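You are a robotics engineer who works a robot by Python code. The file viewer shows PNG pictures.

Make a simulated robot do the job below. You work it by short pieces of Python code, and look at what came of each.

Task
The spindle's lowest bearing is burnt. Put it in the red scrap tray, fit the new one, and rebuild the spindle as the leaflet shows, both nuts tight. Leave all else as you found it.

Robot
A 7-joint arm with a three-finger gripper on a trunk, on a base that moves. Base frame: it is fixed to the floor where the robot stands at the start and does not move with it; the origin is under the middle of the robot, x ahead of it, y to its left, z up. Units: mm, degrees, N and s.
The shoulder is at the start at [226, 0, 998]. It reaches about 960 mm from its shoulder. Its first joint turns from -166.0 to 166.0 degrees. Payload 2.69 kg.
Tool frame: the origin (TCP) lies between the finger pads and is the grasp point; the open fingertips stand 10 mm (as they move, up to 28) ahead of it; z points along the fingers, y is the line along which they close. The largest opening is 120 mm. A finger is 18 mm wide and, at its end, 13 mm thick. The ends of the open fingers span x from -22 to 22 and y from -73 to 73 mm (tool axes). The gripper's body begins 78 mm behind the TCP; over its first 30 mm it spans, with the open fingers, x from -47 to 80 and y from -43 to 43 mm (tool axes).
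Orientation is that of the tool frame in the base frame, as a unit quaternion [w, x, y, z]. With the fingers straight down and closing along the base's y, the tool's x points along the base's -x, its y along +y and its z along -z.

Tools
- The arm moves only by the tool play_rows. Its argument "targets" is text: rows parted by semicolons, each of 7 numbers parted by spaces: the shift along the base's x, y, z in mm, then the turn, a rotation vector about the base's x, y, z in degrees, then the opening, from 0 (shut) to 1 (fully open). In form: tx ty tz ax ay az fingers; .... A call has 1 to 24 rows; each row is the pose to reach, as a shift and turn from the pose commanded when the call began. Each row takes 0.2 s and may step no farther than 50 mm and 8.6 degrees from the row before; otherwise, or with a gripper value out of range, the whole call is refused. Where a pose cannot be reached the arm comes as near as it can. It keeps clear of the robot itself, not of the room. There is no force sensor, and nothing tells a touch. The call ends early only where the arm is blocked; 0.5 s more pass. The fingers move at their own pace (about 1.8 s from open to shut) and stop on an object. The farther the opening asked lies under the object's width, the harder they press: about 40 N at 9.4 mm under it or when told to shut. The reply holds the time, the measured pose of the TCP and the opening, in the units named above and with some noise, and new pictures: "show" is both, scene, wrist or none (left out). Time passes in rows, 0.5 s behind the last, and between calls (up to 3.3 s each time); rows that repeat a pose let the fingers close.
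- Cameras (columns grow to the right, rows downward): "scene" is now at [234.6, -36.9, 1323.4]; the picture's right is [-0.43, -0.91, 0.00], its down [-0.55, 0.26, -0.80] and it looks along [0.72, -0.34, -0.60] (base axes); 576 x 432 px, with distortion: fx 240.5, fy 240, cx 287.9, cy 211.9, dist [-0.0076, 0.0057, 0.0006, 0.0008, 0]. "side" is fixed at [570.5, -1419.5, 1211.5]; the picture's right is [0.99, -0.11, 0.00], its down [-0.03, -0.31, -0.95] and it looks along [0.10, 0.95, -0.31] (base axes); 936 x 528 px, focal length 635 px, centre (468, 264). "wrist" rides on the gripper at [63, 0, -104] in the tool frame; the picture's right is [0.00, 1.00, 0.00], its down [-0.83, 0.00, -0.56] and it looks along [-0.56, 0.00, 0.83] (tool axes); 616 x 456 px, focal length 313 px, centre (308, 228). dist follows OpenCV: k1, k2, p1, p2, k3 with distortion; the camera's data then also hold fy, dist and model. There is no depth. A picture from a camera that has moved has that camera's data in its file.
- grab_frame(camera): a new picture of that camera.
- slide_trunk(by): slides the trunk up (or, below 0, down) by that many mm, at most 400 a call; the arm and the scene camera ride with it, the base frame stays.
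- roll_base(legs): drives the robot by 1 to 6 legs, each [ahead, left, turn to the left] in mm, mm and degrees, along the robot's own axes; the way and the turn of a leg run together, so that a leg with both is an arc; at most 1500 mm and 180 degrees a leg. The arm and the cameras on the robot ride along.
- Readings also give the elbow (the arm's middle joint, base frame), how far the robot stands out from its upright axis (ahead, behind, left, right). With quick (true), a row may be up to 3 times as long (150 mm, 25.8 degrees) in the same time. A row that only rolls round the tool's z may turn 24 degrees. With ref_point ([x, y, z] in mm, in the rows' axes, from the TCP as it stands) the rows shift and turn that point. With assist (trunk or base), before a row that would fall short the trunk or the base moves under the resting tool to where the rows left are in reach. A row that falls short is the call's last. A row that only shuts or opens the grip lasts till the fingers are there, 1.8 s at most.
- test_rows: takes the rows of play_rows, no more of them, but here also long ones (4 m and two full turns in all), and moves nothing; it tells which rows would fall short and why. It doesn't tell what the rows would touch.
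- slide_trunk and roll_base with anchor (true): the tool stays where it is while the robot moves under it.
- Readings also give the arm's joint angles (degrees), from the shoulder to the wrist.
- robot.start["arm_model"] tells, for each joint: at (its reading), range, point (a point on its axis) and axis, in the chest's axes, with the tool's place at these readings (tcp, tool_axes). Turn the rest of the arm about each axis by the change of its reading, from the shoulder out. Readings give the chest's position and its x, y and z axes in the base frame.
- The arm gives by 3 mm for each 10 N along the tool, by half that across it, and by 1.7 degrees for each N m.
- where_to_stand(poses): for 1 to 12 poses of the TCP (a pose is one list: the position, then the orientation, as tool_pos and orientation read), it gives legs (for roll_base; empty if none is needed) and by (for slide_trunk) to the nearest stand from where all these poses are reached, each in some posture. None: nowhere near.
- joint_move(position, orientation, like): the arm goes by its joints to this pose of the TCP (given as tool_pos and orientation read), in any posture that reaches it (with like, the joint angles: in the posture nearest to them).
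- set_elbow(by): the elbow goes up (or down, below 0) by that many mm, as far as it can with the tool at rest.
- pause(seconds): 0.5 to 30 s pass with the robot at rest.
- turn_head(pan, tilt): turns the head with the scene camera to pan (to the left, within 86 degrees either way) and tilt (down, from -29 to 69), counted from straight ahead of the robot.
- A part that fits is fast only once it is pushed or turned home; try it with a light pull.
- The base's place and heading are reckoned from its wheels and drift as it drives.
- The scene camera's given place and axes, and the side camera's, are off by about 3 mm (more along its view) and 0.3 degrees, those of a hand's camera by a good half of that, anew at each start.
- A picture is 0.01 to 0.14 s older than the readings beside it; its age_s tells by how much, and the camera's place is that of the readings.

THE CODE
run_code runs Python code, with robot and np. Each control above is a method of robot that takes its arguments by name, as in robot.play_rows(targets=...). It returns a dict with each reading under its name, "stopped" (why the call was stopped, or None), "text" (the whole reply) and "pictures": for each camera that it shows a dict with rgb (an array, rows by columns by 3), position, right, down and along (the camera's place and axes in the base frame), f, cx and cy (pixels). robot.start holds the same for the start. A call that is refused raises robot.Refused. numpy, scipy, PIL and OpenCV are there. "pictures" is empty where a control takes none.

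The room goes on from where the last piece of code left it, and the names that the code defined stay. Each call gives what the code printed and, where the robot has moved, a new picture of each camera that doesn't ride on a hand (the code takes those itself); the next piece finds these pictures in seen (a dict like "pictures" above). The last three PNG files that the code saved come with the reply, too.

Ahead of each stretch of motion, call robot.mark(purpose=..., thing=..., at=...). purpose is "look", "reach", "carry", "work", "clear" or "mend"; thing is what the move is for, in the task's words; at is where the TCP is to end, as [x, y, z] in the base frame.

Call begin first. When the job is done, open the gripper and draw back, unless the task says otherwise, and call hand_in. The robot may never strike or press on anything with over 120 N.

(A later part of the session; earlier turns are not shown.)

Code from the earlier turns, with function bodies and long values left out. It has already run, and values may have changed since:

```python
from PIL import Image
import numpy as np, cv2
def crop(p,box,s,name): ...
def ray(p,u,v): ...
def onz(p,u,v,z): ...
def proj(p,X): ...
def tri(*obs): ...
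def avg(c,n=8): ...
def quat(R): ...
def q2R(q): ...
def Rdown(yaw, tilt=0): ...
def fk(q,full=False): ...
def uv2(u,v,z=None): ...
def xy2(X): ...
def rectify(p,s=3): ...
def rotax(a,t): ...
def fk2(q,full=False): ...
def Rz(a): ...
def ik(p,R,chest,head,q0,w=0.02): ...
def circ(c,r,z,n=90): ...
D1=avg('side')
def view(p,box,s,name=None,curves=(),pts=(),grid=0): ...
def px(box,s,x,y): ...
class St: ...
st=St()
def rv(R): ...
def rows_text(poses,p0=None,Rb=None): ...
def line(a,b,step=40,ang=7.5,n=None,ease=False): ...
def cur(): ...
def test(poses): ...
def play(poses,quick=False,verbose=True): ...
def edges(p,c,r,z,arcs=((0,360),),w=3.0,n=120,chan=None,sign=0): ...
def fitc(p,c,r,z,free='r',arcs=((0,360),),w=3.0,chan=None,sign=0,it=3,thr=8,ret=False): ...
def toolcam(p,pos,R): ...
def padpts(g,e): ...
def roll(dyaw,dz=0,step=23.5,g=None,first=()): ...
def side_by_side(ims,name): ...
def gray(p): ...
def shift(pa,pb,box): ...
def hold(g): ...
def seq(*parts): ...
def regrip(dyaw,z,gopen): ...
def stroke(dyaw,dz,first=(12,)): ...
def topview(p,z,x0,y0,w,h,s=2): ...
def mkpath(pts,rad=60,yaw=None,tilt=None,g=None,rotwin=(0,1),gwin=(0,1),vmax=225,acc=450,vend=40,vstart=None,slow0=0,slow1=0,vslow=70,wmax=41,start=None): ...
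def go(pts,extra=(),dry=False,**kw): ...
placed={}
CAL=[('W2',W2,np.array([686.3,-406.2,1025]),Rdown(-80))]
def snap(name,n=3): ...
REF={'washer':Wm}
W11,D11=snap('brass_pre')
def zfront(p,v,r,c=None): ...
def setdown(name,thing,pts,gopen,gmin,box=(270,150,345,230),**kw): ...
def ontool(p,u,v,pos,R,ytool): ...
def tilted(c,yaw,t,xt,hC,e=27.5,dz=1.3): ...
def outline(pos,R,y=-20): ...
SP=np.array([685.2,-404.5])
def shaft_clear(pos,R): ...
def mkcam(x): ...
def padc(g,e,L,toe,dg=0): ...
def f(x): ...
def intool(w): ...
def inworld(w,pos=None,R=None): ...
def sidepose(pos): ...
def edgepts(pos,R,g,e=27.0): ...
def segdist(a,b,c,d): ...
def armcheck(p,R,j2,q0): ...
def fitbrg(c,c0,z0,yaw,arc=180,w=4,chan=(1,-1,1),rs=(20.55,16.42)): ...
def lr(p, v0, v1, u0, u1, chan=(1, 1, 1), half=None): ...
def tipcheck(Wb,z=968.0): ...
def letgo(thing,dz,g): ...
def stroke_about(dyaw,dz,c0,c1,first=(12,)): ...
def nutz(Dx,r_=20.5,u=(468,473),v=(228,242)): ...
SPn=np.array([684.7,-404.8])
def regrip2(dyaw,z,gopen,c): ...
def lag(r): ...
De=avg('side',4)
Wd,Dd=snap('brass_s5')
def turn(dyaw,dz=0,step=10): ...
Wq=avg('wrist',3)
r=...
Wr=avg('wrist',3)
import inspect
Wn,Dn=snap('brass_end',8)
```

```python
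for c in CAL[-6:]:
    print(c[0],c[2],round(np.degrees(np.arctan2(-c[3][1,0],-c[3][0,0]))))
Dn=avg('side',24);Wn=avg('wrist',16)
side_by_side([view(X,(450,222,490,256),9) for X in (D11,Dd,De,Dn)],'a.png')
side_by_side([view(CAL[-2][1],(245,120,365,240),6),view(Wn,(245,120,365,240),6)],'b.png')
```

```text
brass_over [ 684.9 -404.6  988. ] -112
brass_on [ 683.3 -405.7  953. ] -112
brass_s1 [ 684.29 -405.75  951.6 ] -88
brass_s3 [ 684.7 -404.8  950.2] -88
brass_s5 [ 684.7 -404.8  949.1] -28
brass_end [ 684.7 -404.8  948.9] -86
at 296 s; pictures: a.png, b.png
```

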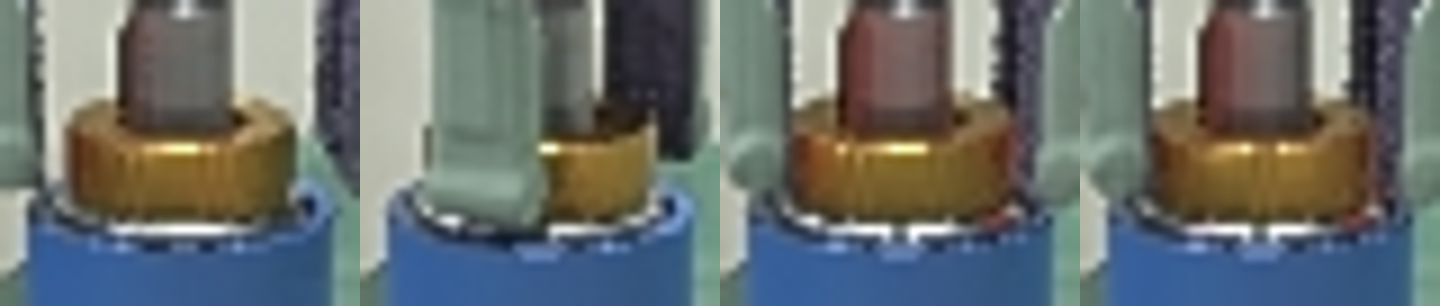

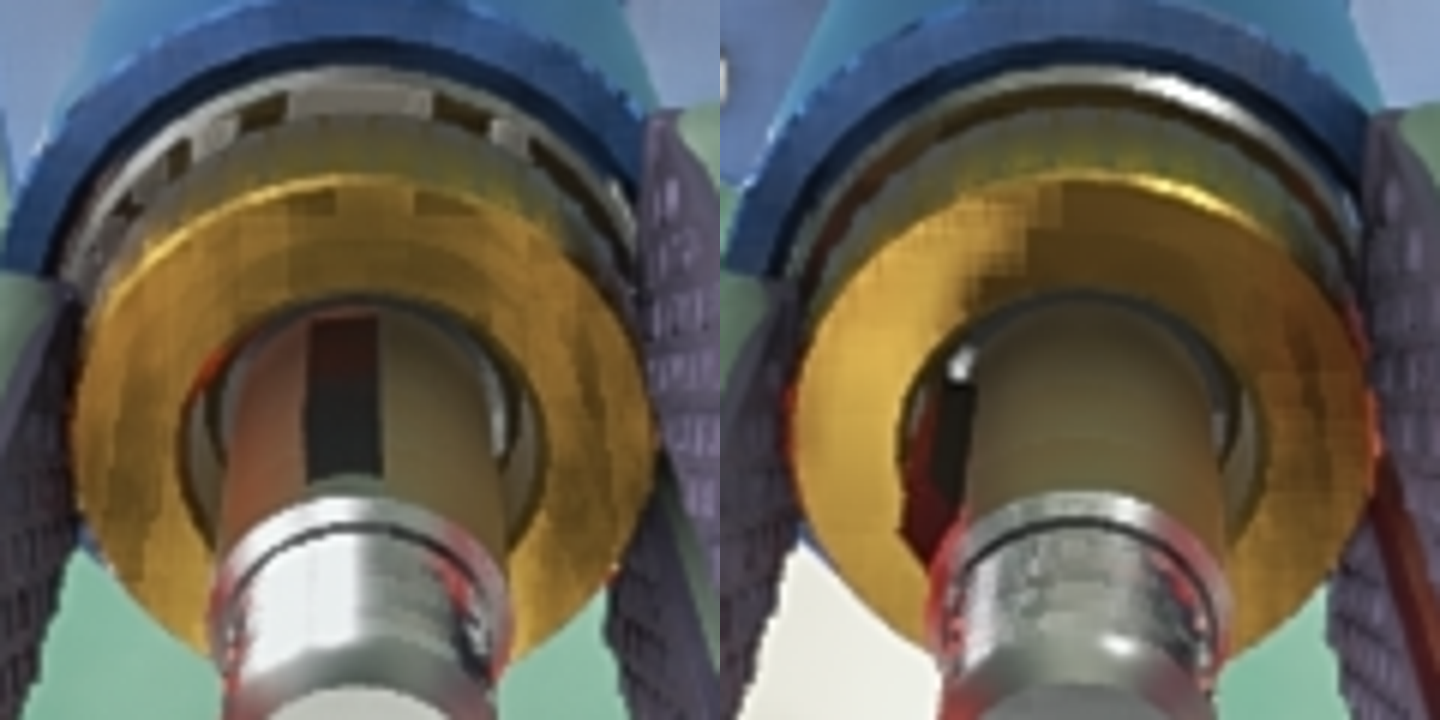

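```python
robot.mark(purpose="work",thing="the brass nut",at=[684.7,-404.8,948.9])
Dn0,Wn0=Dn,Wn
r=regrip2(85,949.2,52,SPn)
r=turn(-85,-0.3,step=14.2)
Dn=avg('side',24);Wn=avg('wrist',16)
side_by_side([view(X,(450,222,490,256),14) for X in (Dn0,Dn)],'a.png')
side_by_side([view(X,(245,120,365,240),6) for X in (Wn0,Wn)],'b.png')
import numpy as np
for X in (Dn0,Dn):
    print(np.round(gray(X)[239:245,459:482].mean(0)))
for X in (Wn0,Wn):
    print(np.round(gray(X)[143:147,285:325].mean(0)))
```

```text
t 298.3 cmd [ 684.7 -404.8  949.2] err [ 0.  -0.5 -0.5] rot err [ 0.11 -0.12 -0.03] gap 41.0 q [-16. 113.  75. 110.  64.  96.  83.] chest [278.3, -106.0, 986.6]
t 300.1 cmd [ 684.7 -404.8  948.9] err [-0.3 -0.4  0.1] rot err [0.07 0.25 0.3 ] gap 41.0 q [-13. 104.  69. 110.  69. 104. 164.] chest [277.8, -106.5, 986.7]
  lag 0.3 J7 164.0
[50. 61. 68. 76. 78. 87. 92. 93. 89. 93. 88. 94. 92. 97. 95. 95. 92. 84.
 81. 77. 76. 64. 57.]
[52. 60. 67. 76. 78. 87. 91. 93. 89. 93. 88. 94. 92. 97. 94. 94. 91. 84.
 80. 76. 76. 63. 56.]
[74. 74. 74. 73. 73. 72. 72. 72. 74. 76. 78. 76. 76. 75. 73. 73. 76. 76.
 76. 77. 77. 77. 77. 75. 74. 74. 77. 77. 78. 78. 78. 76. 73. 73. 73. 74.
 74. 75. 74. 73.]
[73. 75. 74. 73. 73. 72. 72. 72. 74. 77. 78. 77. 77. 76. 74. 74. 76. 76.
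 78. 78. 78. 77. 76. 75. 75. 77. 76. 78. 79. 79. 78. 76. 74. 73. 74. 74.
 74. 75. 74. 73.]
at 300 s; pictures: scene, side, a.png, b.png
```

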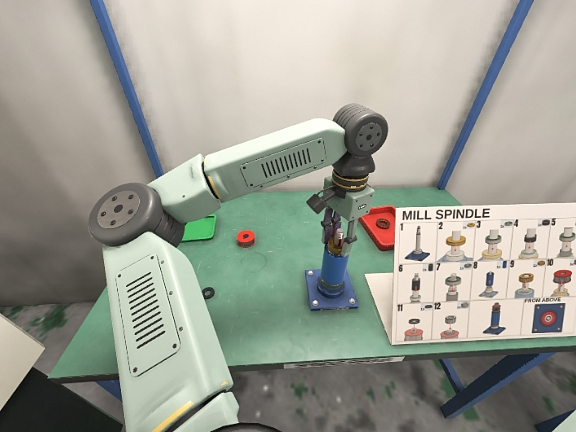

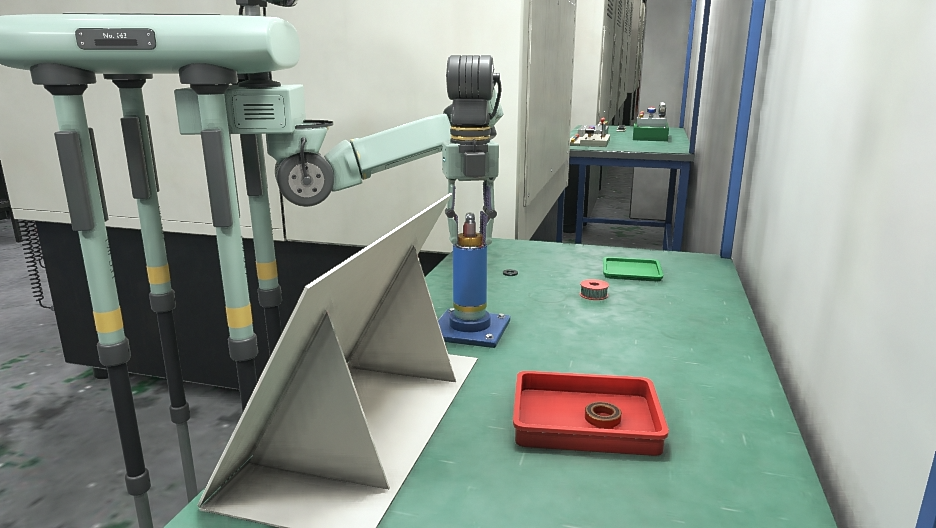

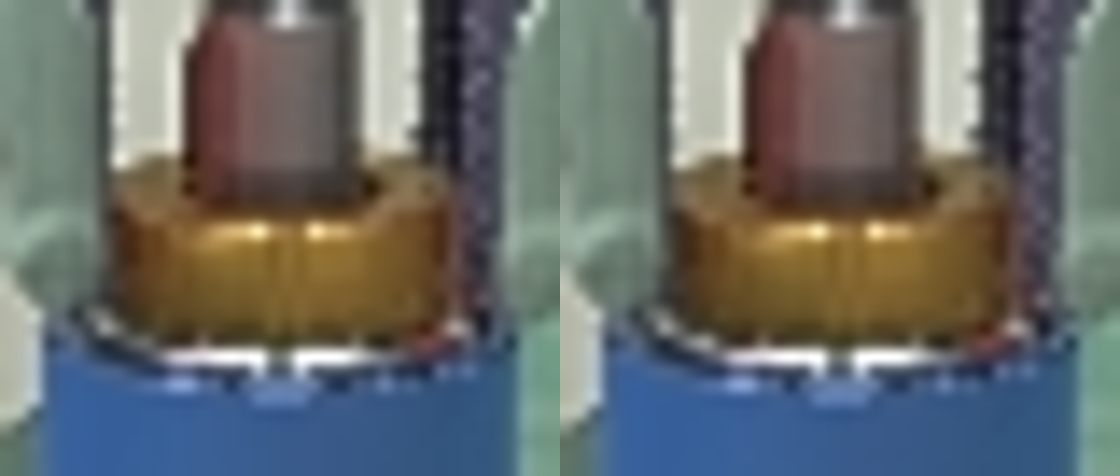

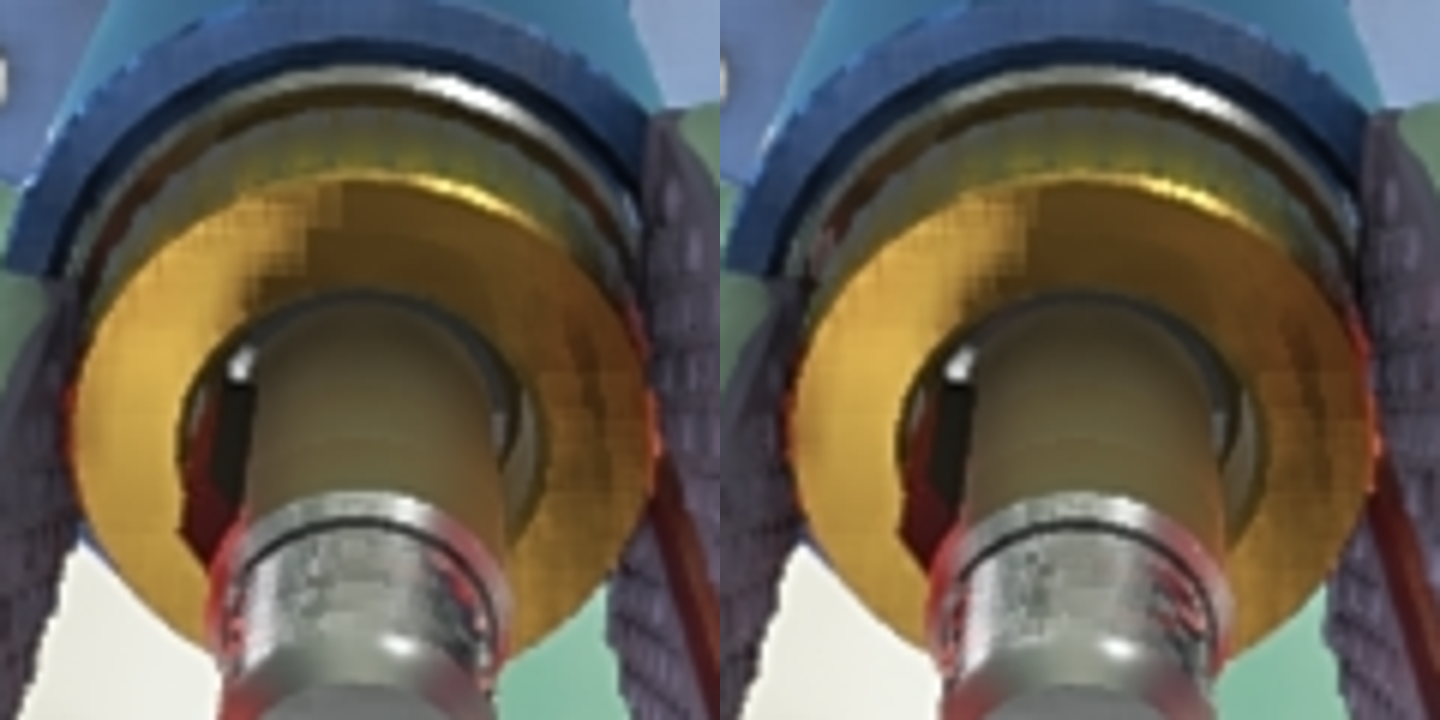

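```python
letgo("the brass nut",0.5,53)
p=placed['pulley'][0].copy()
robot.mark(purpose="reach",thing="the pulley",at=list(p))
r=go([[*st.p[:2],1040],[*p[:2],990],p],rad=[(25,45),(110,110)],yaw=-28,g=68,rotwin=(80,-60),gwin=(80,-80),slow0=20,slow1=20)
W,Dp=snap('pulley_pick',4)
side_by_side([view(REF['pulley'],(150,40,470,360),2.4),view(W,(150,40,470,360),2.4)],'a.png')
print(shift(REF['pulley'],W,(270,130,345,220)))
```

```text
t 300.7 cmd [ 684.7 -404.8  949.4] err [ 0.1 -0.7 -0.2] rot err [-0.09  0.24 -0.19] gap 53.6 q [-13. 104.  69. 110.  70. 104. 165.] chest [278.0, -106.6, 986.7]
t 304.3 cmd [ 952.33 -258.24  788.  ] err [ 0.17 -1.46 -1.  ] rot err [ 0.03  0.11 -0.24] gap 68.4 q [-25.  92.  87.  80.  88.  93. 153.] chest [278.2, -106.7, 985.0]
(np.float64(-1.5999999999999996), np.float64(-0.9000000000000004), 1.0)
at 304 s; pictures: scene, side, a.png
```

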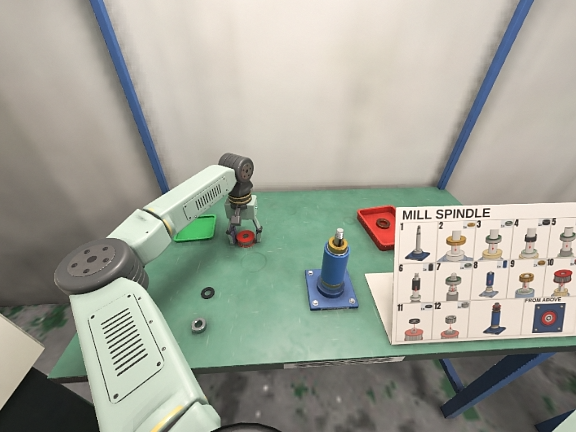

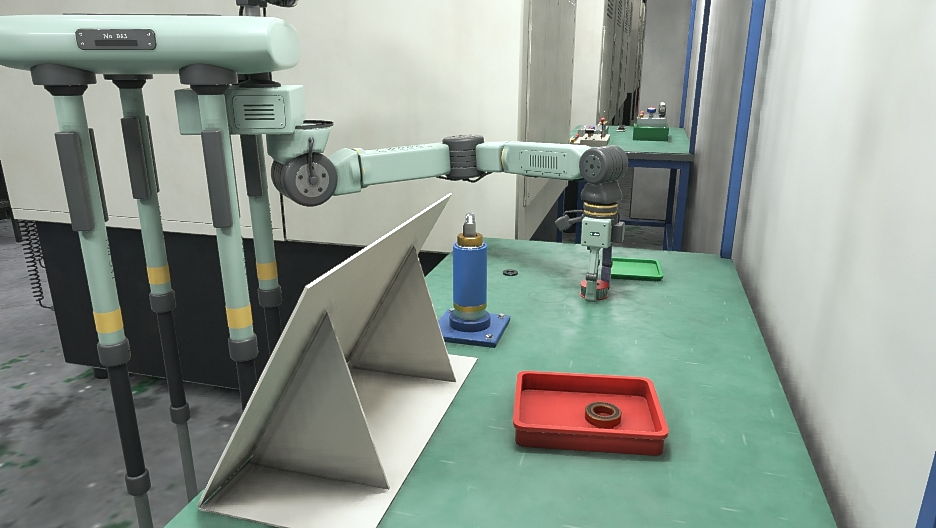

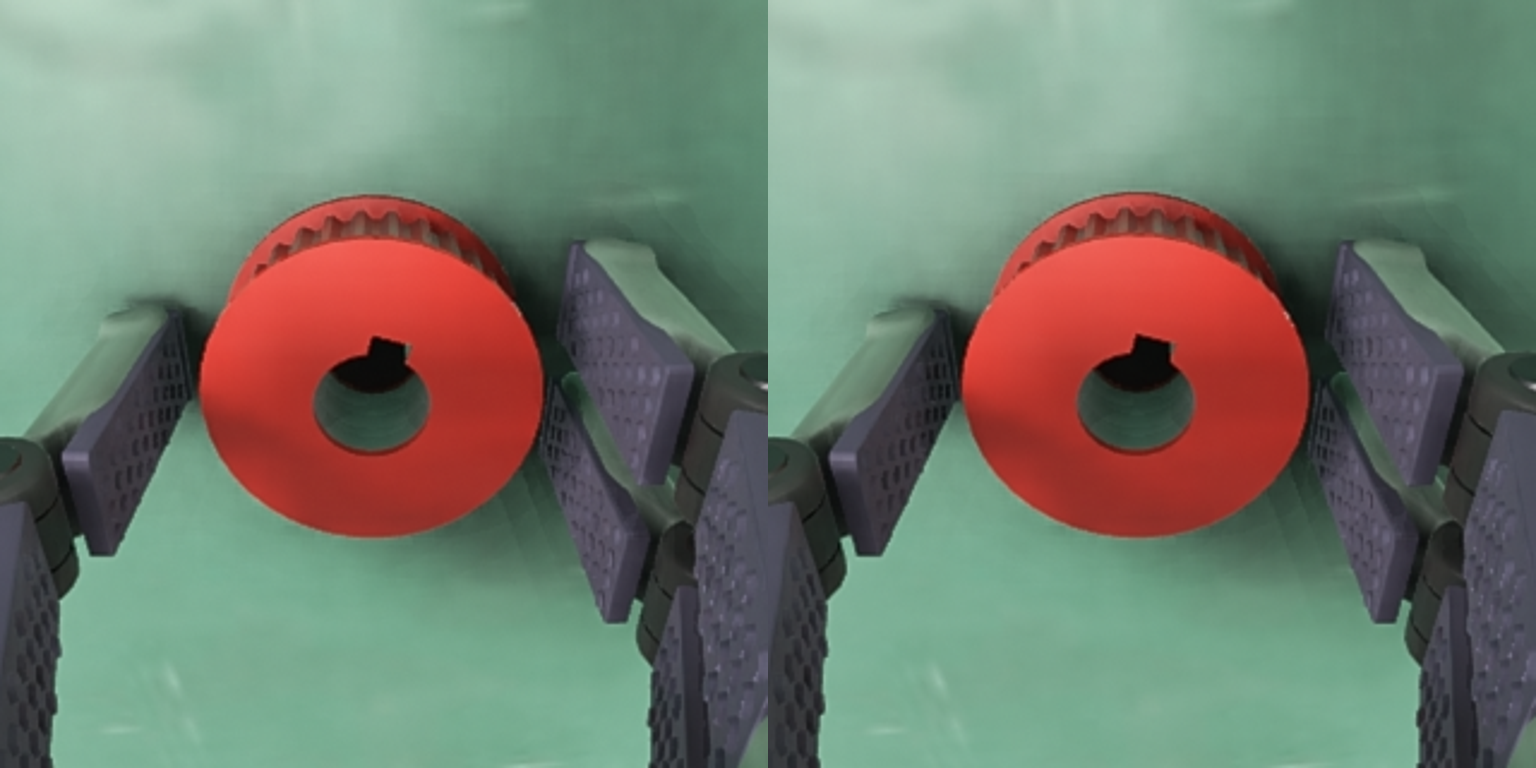

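```python
r=play(hold(42))
hover=np.array([685.0,-404.7,1005.])
robot.mark(purpose="carry",thing="the pulley",at=[685.0,-404.7,961])
r=go([[*st.p[:2],1000],[hover[0],hover[1],1050],hover],rad=[(120,100),(60,28)],yaw=-6,rotwin=(60,-50),vmax=210,slow0=12,slow1=30,vslow=60,acc=400)
W,Dp=snap('pulley_over',6)
side_by_side([view(REF['pulley_seated'],(220,100,390,290),3),view(REF['pulley_hover'],(220,100,390,290),3),view(W,(220,100,390,290),3)],'a.png')
view(Dp,(430,150,510,260),8,'b.png')
```

```text
t 305.7 cmd [ 952.33 -258.24  788.  ] err [ 0.17 -1.66 -0.9 ] rot err [-0.06  0.25 -0.24] gap 55.3 q [-25.  92.  87.  80.  88.  93. 153.] chest [278.2, -106.7, 985.0]
t 309.6 cmd [ 685.  -404.7 1005. ] err [ 0.1  2.1 -0.7] rot err [ 0.23  0.1  -0.42] gap 54.8 q [-14. 114.  69. 104.  61. 103.  89.] chest [277.3, -106.1, 985.4]
at 310 s; pictures: scene, side, a.png, b.png
```

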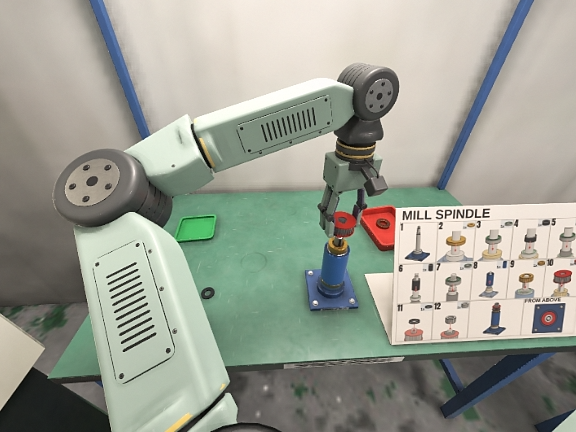

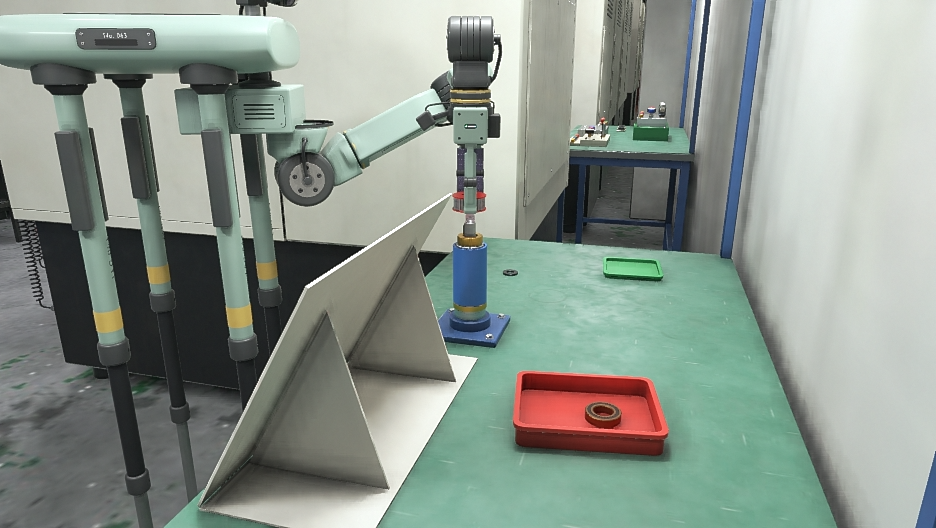

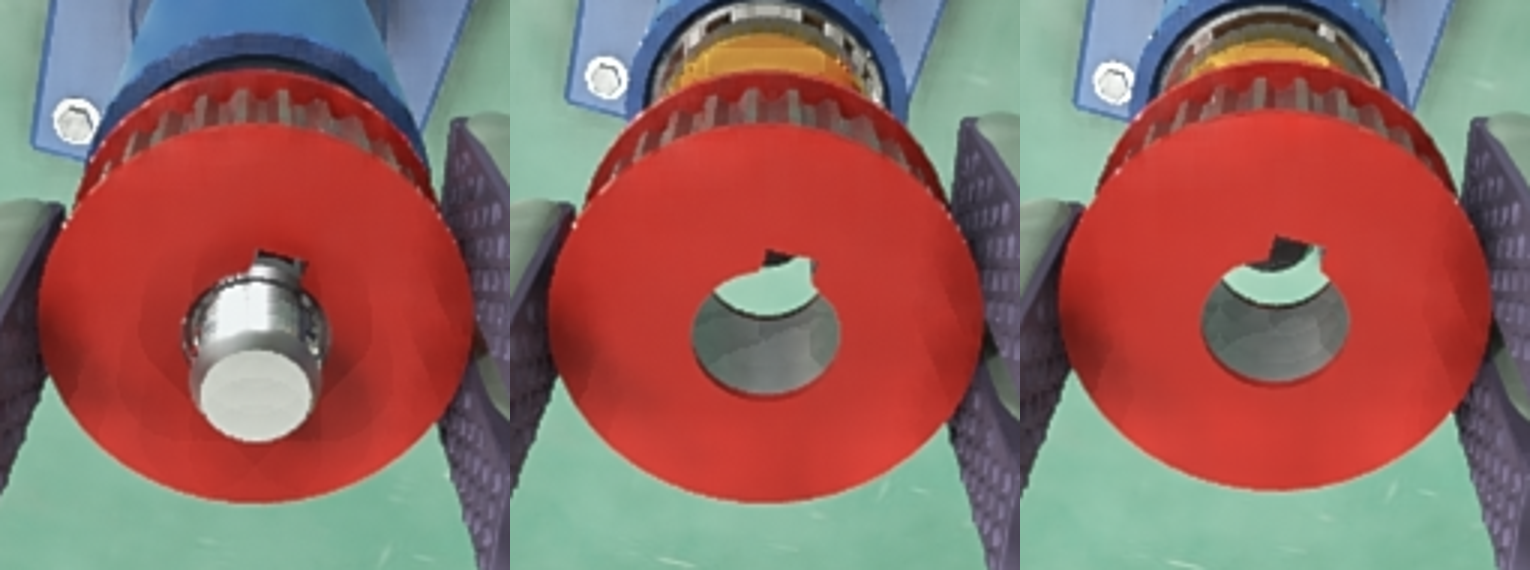

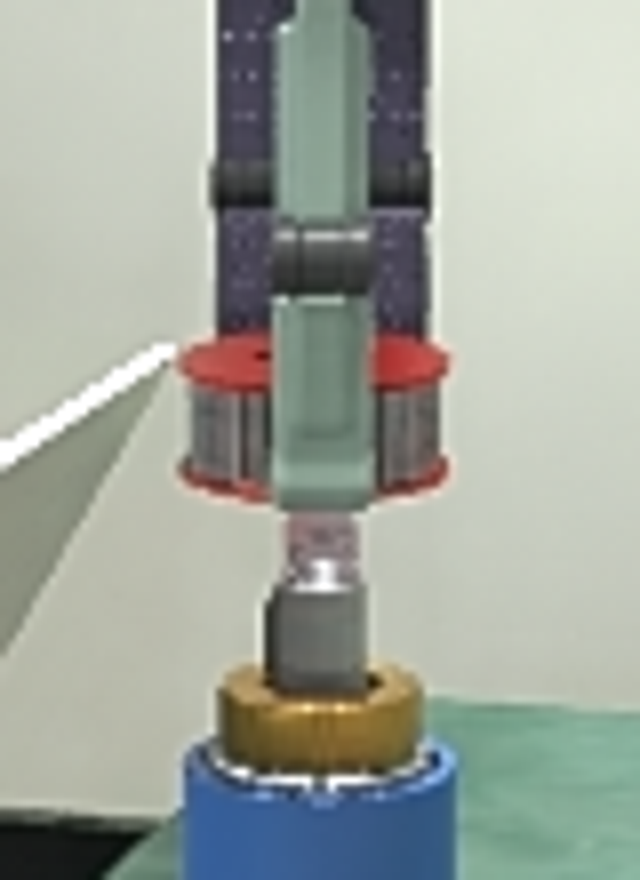

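```python
W=avg('wrist',12);Dp=avg('side',16)
for c in CAL:
    if 'pulley' in c[0] : print(c[0],c[2])
print('log',[(i,np.round(l[0],1),l[3]) for i,l in enumerate(st.log) if 17<=i<=21])
def top(Wx,p,R,z0):
    c=inworld(Wx,p,R)
    f=fitc(c,p[:2],27.5,z0,free='z',arcs=((0,360),),w=4,it=4,chan=None)
    b=fitc(c,f[:2],9.3,f[2],free='r',arcs=((-110,110),),w=3,it=4)
    return c,f,b
R6=Rdown(-6,0)
c0,f0,b0=top(REF['pulley_seated'],np.array([685.7,-405,958.5]),R6,955.5)
c1,f1,b1=top(W,st.p,st.R,st.p[2]-5.4)
print(f0,b0);print(f1,b1)
def rect(c,cen,z,half=16,s=20):
    xs=np.arange(-half,half,1/s)
    Y,X=np.meshgrid(-xs,xs)
    P=np.stack([cen[0]+X.ravel(),cen[1]+Y.ravel(),np.full(X.size,z)],1)
    uv=proj(c,P).reshape(len(xs),len(xs),2).astype(np.float32)-0.5
    return Image.fromarray(cv2.remap(c['rgb'],uv[...,0],uv[...,1],cv2.INTER_CUBIC))
c2,f2,b2=top(REF['pulley_hover'],np.array([685.7,-405,1005]),R6,1002)
print(f2,b2)
ims=[rect(c0,f0[:2],f0[2],16,15),rect(c2,f2[:2],f2[2],16,15),rect(c1,f1[:2],f1[2],16,15)]
side_by_side(ims,'a.png')
print('side pulley',lr(Dp,199,207,448,492,half=10),'D1',lr(D1,227,234,448,492,half=10),'housing',lr(Dp,255,290,448,492,half=10))
print('tool',robot.grab_frame(camera='wrist').get('tool_pos'))
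```

```text
pulley_pre [ 685.7 -405.   958.5]
pulley_hover [ 685.7 -405.  1003. ]
pulley_pick [ 952.33 -258.24  788.  ]
pulley_over [ 685.  -404.7 1005. ]
log [(17, array([ 807.7, -108.6,  787.4]), [808.8, -109.6, 789.0]), (18, array([ 685.7, -405. ,  958.5]), [686.1, -405.6, 959.3]), (19, array([ 685.7, -405. ,  958.5]), [686.1, -405.7, 959.3]), (20, array([ 685.7, -405. , 1003. ]), [685.8, -404.9, 1002.6]), (21, array([ 952.3, -258.2,  788. ]), [953.0, -258.3, 788.6])]
[ 683.1  -404.17  958.61   27.5     0.11    0.94] [ 683.91 -403.25  958.61    8.57    0.26    0.63]
[ 681.47 -403.78 1003.44   27.5     0.1     0.96] [ 680.81 -403.78 1003.44    9.4     0.06    0.92]
[ 683.13 -404.15 1005.09   27.5     0.11    0.97] [ 682.47 -404.06 1005.09    9.38    0.05    0.91]
side pulley (np.float64(453.85), np.float64(485.0), np.float64(469.43)) D1 (np.float64(454.65), np.float64(485.75), np.float64(470.2)) housing (np.float64(453.1), np.float64(486.9), np.float64(470.0))
tool None
at 310 s; pictures: a.png
```

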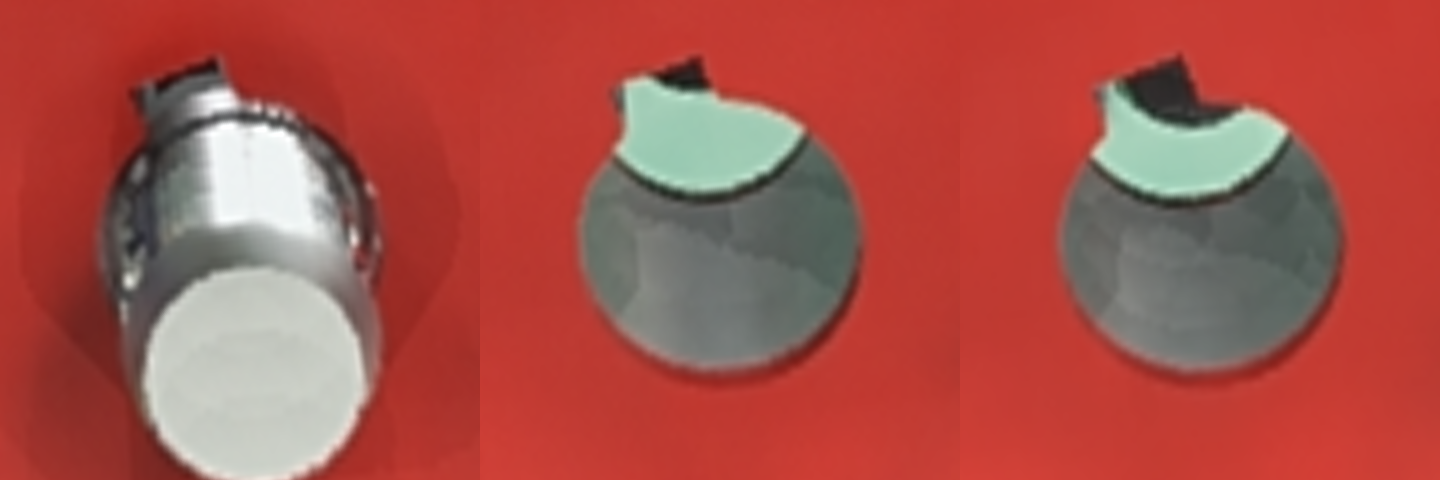

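```python
f0=fitc(c0,(683,-404),28,955.5,free='r',w=4,it=4);print('seated',f0);RP=f0[3]
c2=inworld(REF['pulley_hover'],np.array([685.7,-405,1003]),R6)
f2=fitc(c2,(683,-404),RP,1000,free='z',w=4,it=4);print('hover0',f2)
f1=fitc(c1,(683,-404),RP,1000,free='z',w=4,it=4);print('now',f1)
print('tip seated',fitc(c0,SP,6.6,968,w=4,it=4))
for nm,c in(('seated',c0),('hover0',c2),('now',c1)):
    h=fitc(c,SP,28.5,917,free='r',arcs=((120,240),) if nm!='seated' else ((135,215),),w=3,it=4,chan=(0,0,1),thr=3);print(nm,h)
side_by_side([view(c,(230,70,380,190),5,curves=[circ(h[:2],h[3],917)] if False else ()) for c in (c2,c1)],'a.png')
print(shift(REF['pulley_hover'],W,(262,88,350,102)),shift(REF['pulley_hover'],W,(240,116,262,136)))
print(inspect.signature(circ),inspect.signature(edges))
```

```text
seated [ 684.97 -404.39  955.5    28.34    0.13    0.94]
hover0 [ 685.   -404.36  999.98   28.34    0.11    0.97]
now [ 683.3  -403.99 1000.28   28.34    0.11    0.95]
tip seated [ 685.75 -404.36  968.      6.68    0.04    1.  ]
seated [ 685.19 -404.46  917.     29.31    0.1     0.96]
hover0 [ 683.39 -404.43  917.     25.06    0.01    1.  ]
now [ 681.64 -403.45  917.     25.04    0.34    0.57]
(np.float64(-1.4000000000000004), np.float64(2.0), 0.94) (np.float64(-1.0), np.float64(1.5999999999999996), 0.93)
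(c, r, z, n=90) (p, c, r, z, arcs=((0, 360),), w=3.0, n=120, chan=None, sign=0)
at 310 s; pictures: a.png
```

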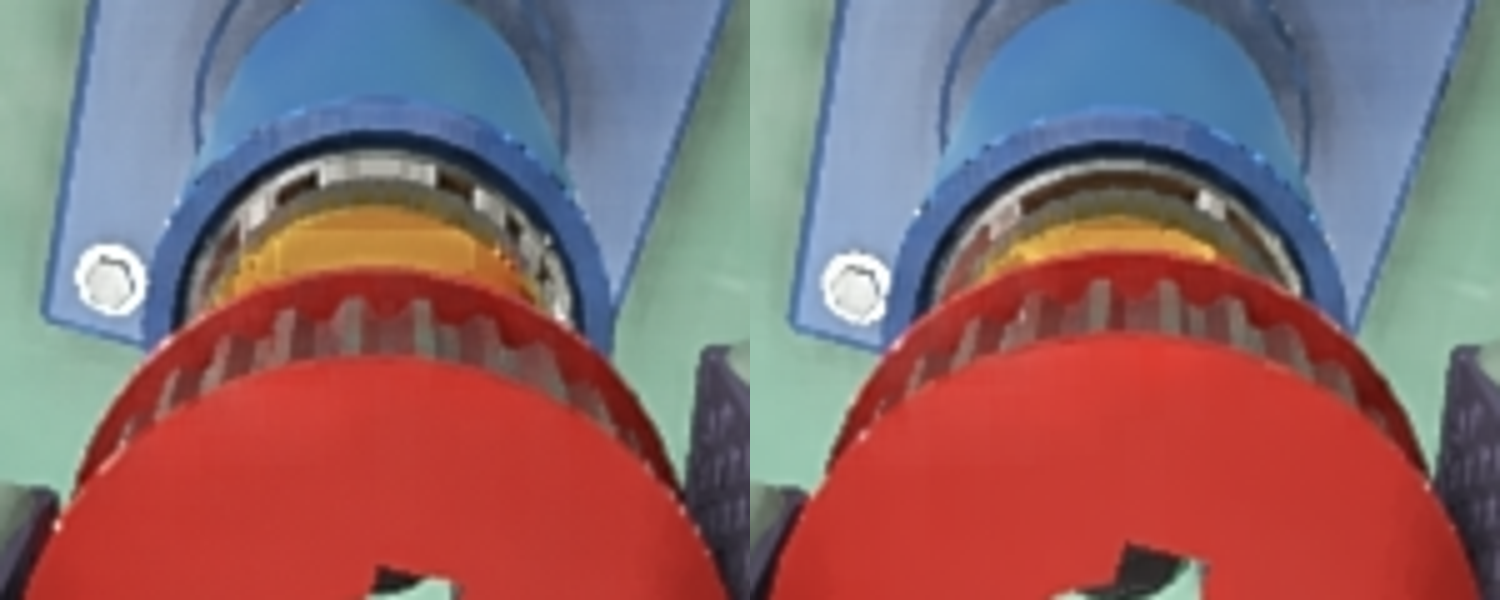

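```python
r=go([[686.4,-405.4,999],[686.4,-405.4,985.5]],rad=4,vmax=40,vslow=40)
W,Dp=snap('pulley_in',8)
c1=inworld(W)
f1=fitc(c1,(685,-404),RP,st.p[2]-4.7,free='z',w=4,it=4);print('pulley',f1)
print('side pulley',lr(Dp,211,218,448,492,half=10))
print(fitc(c1,SP,29.3,917,free='',arcs=((125,225),),w=3,it=4,chan=(0,0,1),thr=3))
side_by_side([view(W,(220,70,390,290),4),view(Dp,(430,160,510,270),8)],'a.png')
```

```text
t 310.6 cmd [ 686.4 -405.4  985.5] err [ 1.   1.3 -0.4] rot err [ 0.12  0.11 -0.42] gap 54.8 q [-14. 112.  70. 106.  62. 102.  88.] chest [277.3, -106.1, 985.4]
pulley [ 684.69 -404.68  980.79   28.34    0.11    0.94]
side pulley (np.float64(454.95), np.float64(486.0), np.float64(470.48))
[ 684.91 -405.49  917.     29.3     0.18    0.82]
at 311 s; pictures: scene, side, a.png
```

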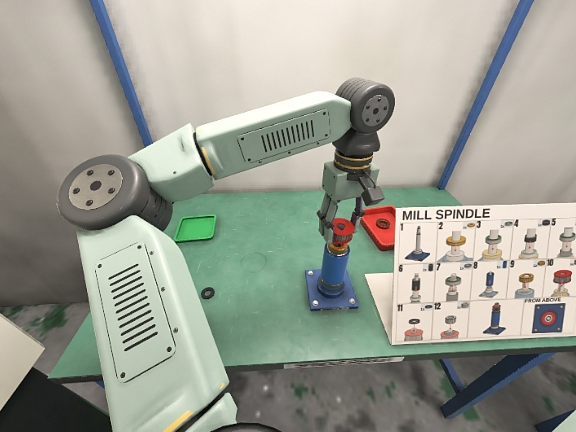

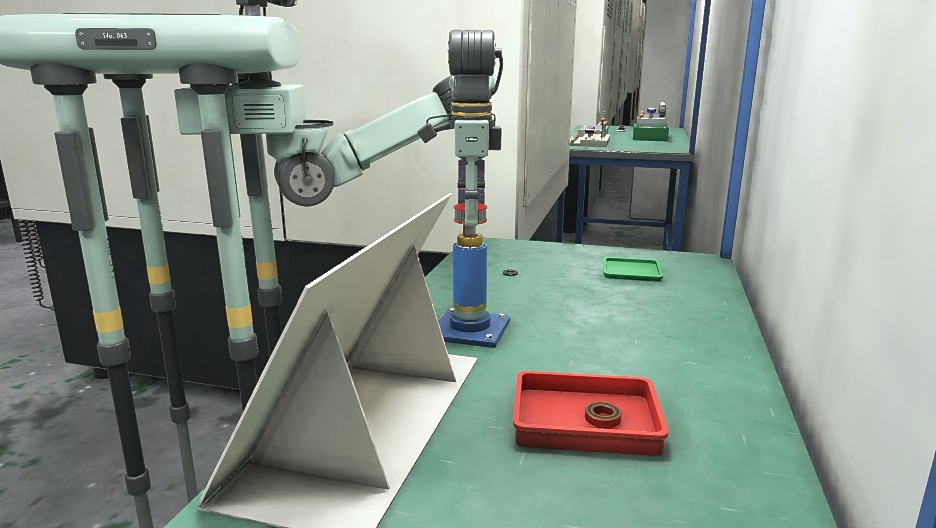

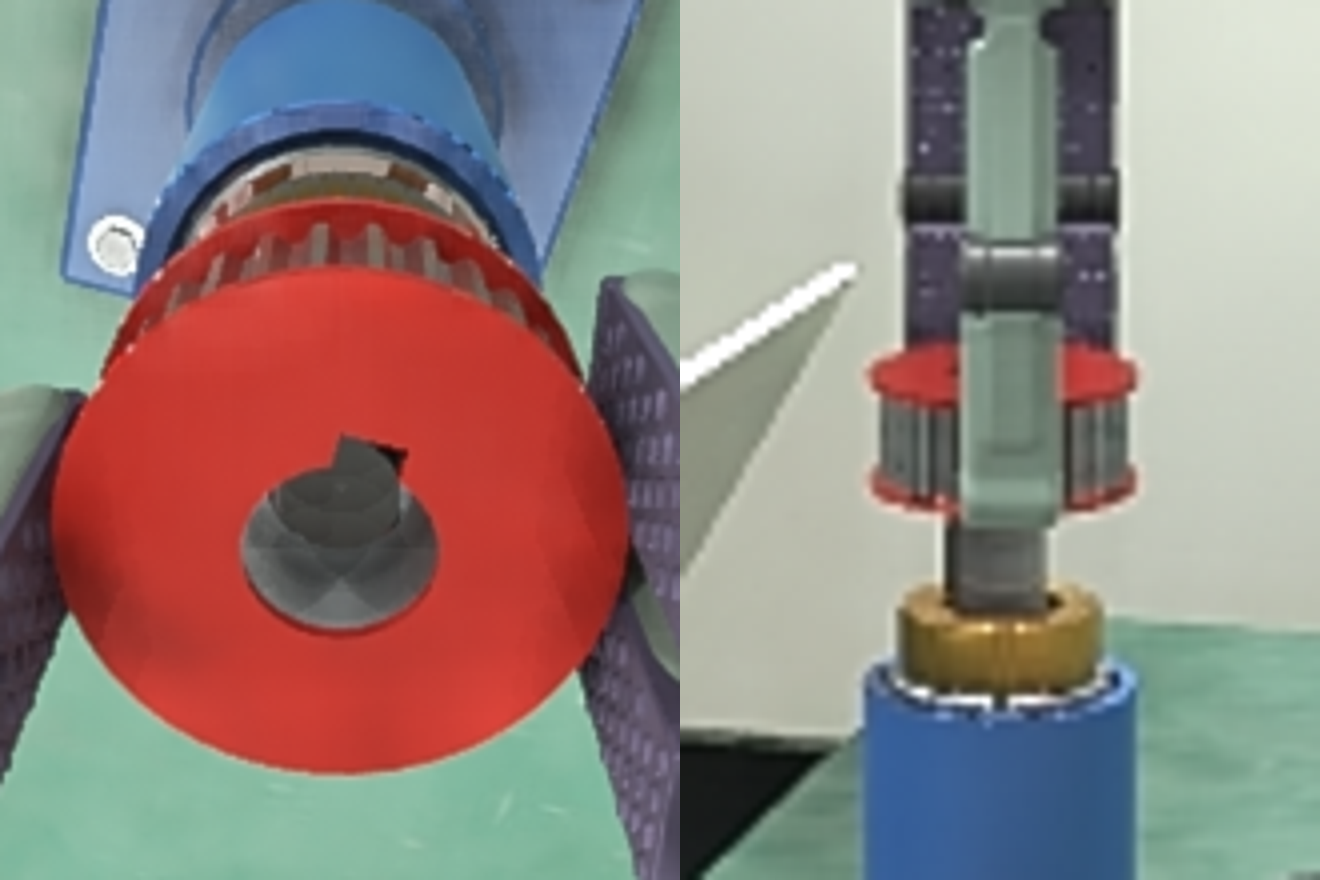

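```python
r=go([[686.1,-406.0,983],[686.1,-406.0,973]],rad=2,vmax=25,vslow=25,vend=20)
W,Dp=snap('pulley_key',8)
c1=inworld(W)
f1=fitc(c1,(685,-404),RP,st.p[2]-4.7,free='z',w=4,it=4);print('pulley',f1)
print('tip',fitc(c1,SP,6.68,968,free='z',w=4,it=4))
print(fitc(c1,SP,29.3,917,free='',arcs=((125,225),),w=3,it=4,chan=(0,0,1),thr=3))
side_by_side([view(W,(220,70,390,290),4),view(Dp,(430,160,510,270),8)],'a.png')
```

```text
t 311.4 cmd [ 686.1 -406.   973. ] err [1.2 0.2 0. ] rot err [ 0.34 -0.02 -0.42] gap 54.8 q [-14. 112.  71. 107.  64. 100.  88.] chest [277.3, -105.9, 985.4]
pulley [ 684.38 -405.28  968.3    28.34    0.11    0.94]
tip [ 685.4  -404.98  968.26    6.68    0.04    1.  ]
[ 684.9  -406.02  917.     29.3     0.17    0.76]
at 311 s; pictures: scene, side, a.png
```

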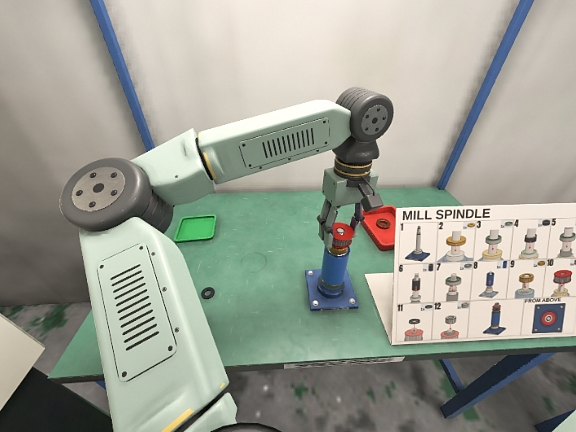

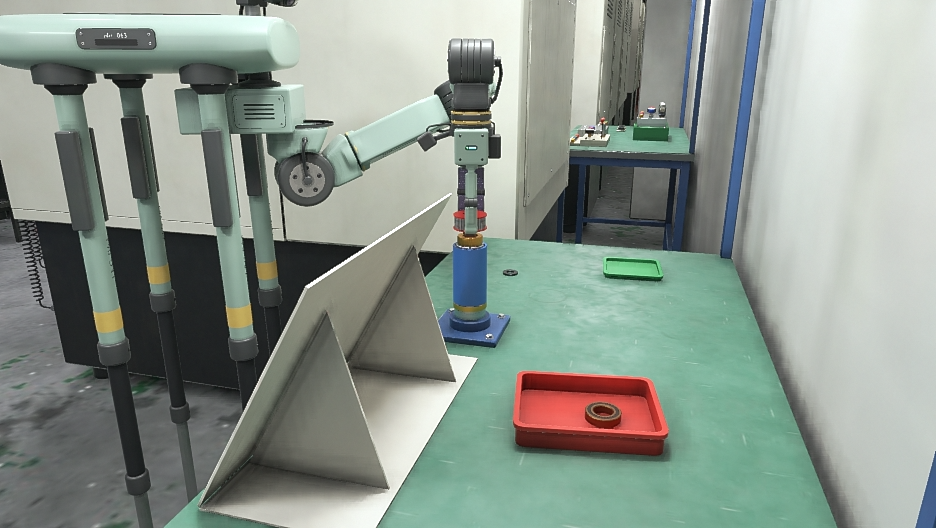

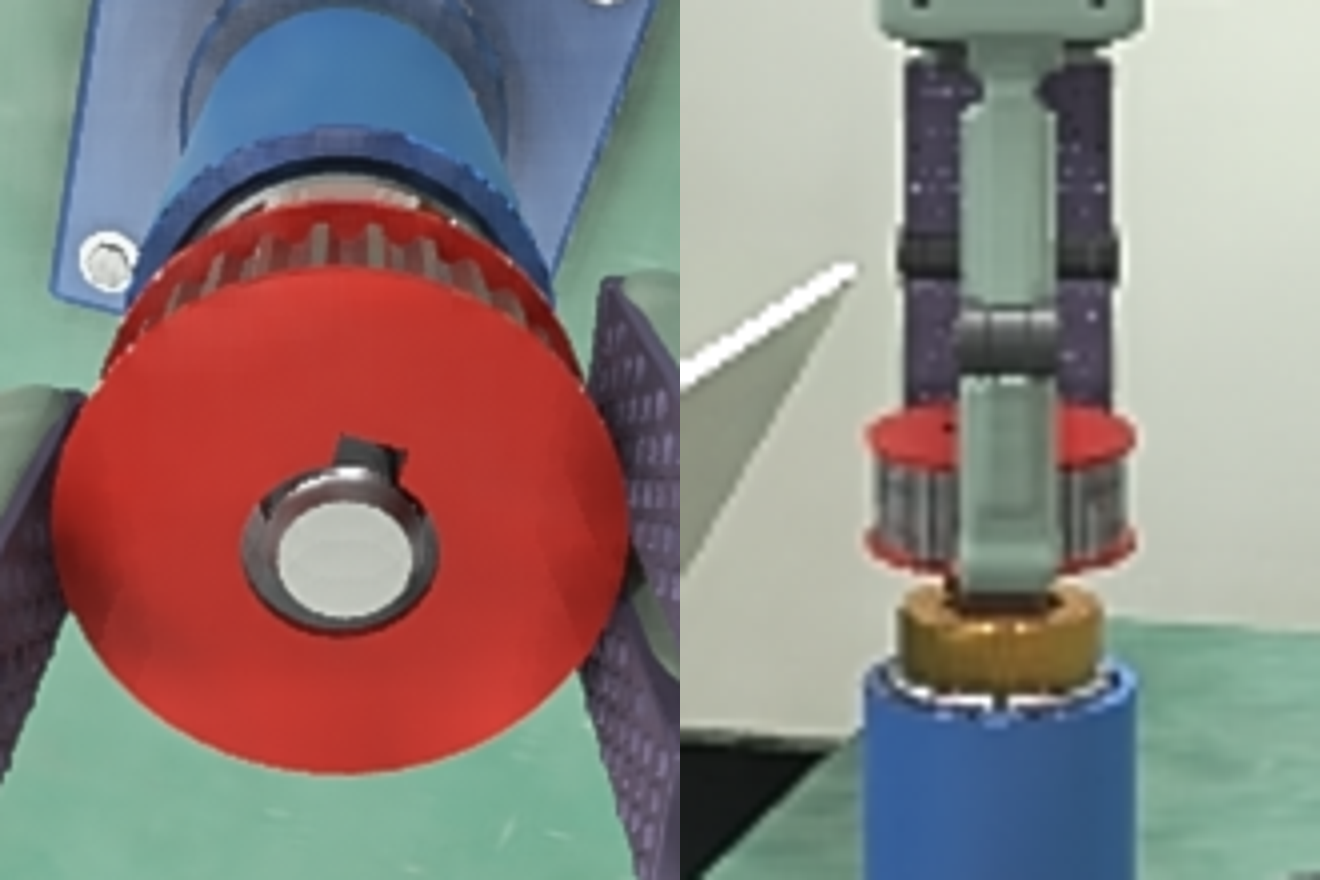

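```python
r=go([[686.3,-405.8,958.6]],vmax=35,vslow=35,vend=20)
W,Dp=snap('pulley_seated2',8)
c1=inworld(W)
f1=fitc(c1,(685,-404),RP,st.p[2]-4.7,free='z',w=4,it=4);t1=fitc(c1,SP,6.68,968,free='z',w=4,it=4);print('pulley',f1,'tip',t1,'tip-top',t1[2]-f1[2],'(was 12.5)')
side_by_side([view(W,(220,70,390,290),3),view(Dp,(440,190,500,270),8),view(D1,(440,190,500,270),8)],'a.png')
```

```text
t 312.3 cmd [ 686.3 -405.8  958.6] err [0.2 1.5 2.6] rot err [ 0.12  0.11 -0.31] gap 54.8 q [-15. 110.  72. 108.  64.  99.  88.] chest [277.2, -106.0, 985.5]
pulley [ 684.57 -405.07  953.92   28.34    0.11    0.94] tip [ 685.34 -404.88  966.7     6.68    0.04    1.  ] tip-top 12.778501286788696 (was 12.5)
at 312 s; pictures: scene, side, a.png
```

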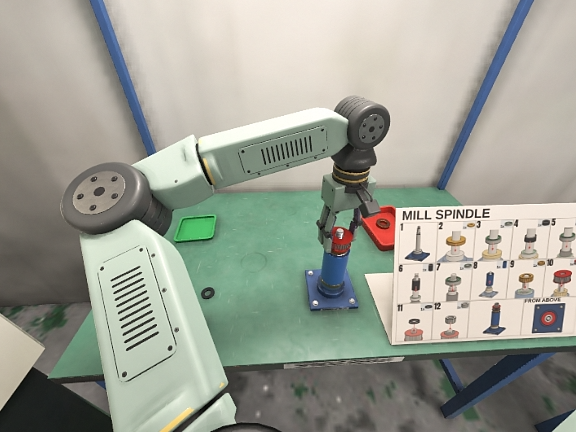

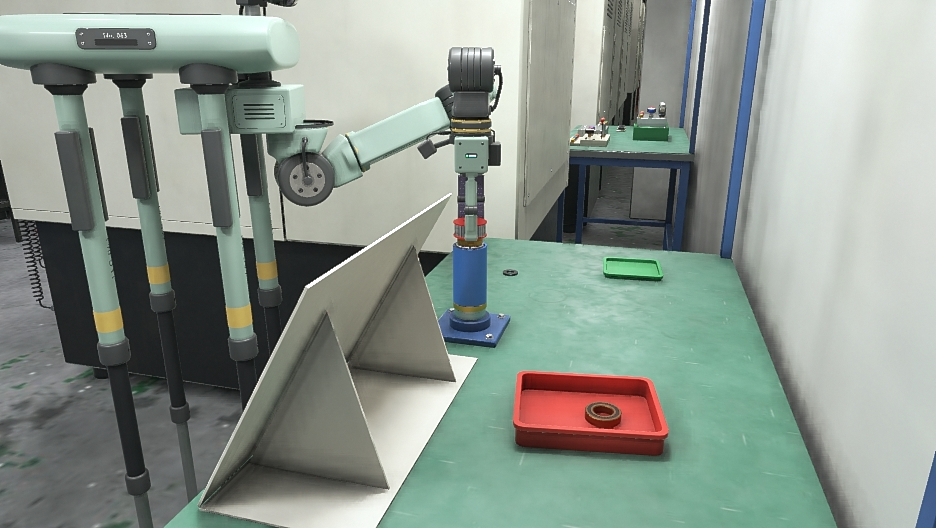

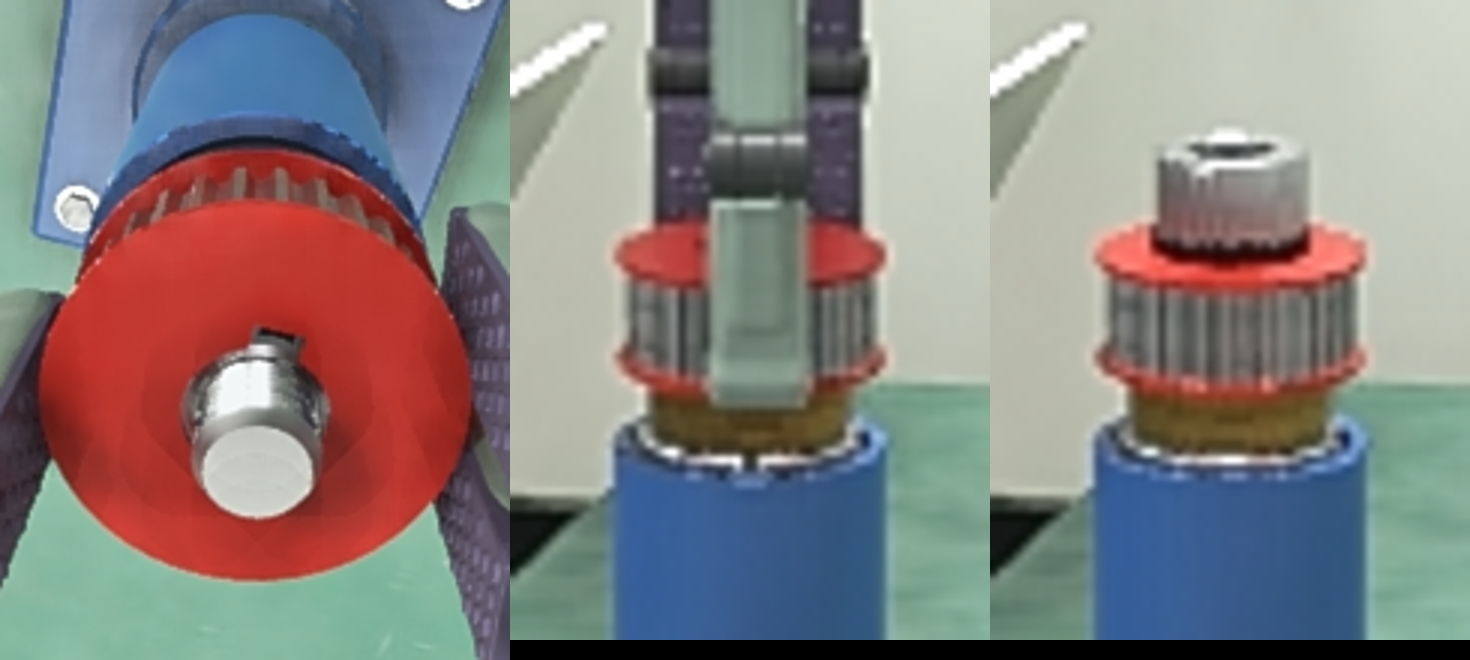

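```python
letgo("the pulley",1.8,68)
p=placed['washer'][0].copy();p[2]=788.6
robot.mark(purpose="reach",thing="the washer",at=list(p))
r=go([[*st.p[:2],1045],[*p[:2],985],p],rad=[(30,45),(110,110)],yaw=50,g=45,rotwin=(70,-60),gwin=(90,-80),slow0=20,slow1=20,vslow=50)
W,Dp=snap('washer_pick',4)
side_by_side([view(REF['washer'],(200,60,420,300),3.4),view(W,(200,60,420,300),3.4)],'a.png')
print(shift(REF['washer'],W,(275,125,335,175)))
```

```text
t 313.0 cmd [ 686.3 -405.8  960.4] err [ 0.2 -1.4 -0.2] rot err [ 0.12  0.11 -0.31] gap 67.9 q [-15. 111.  72. 108.  64.  99.  88.] chest [277.3, -106.1, 985.4]
t 316.8 cmd [ 807.66 -108.59  788.6 ] err [-0.26 -0.71  0.8 ] rot err [-0.26  0.01 -0.1 ] gap 45.3 q [-59.  96.  88. 118.  83.  89.  71.] chest [277.4, -107.2, 984.7]
(np.float64(0.09999999999999964), np.float64(-1.2000000000000002), 1.0)
at 317 s; pictures: scene, side, a.png
```

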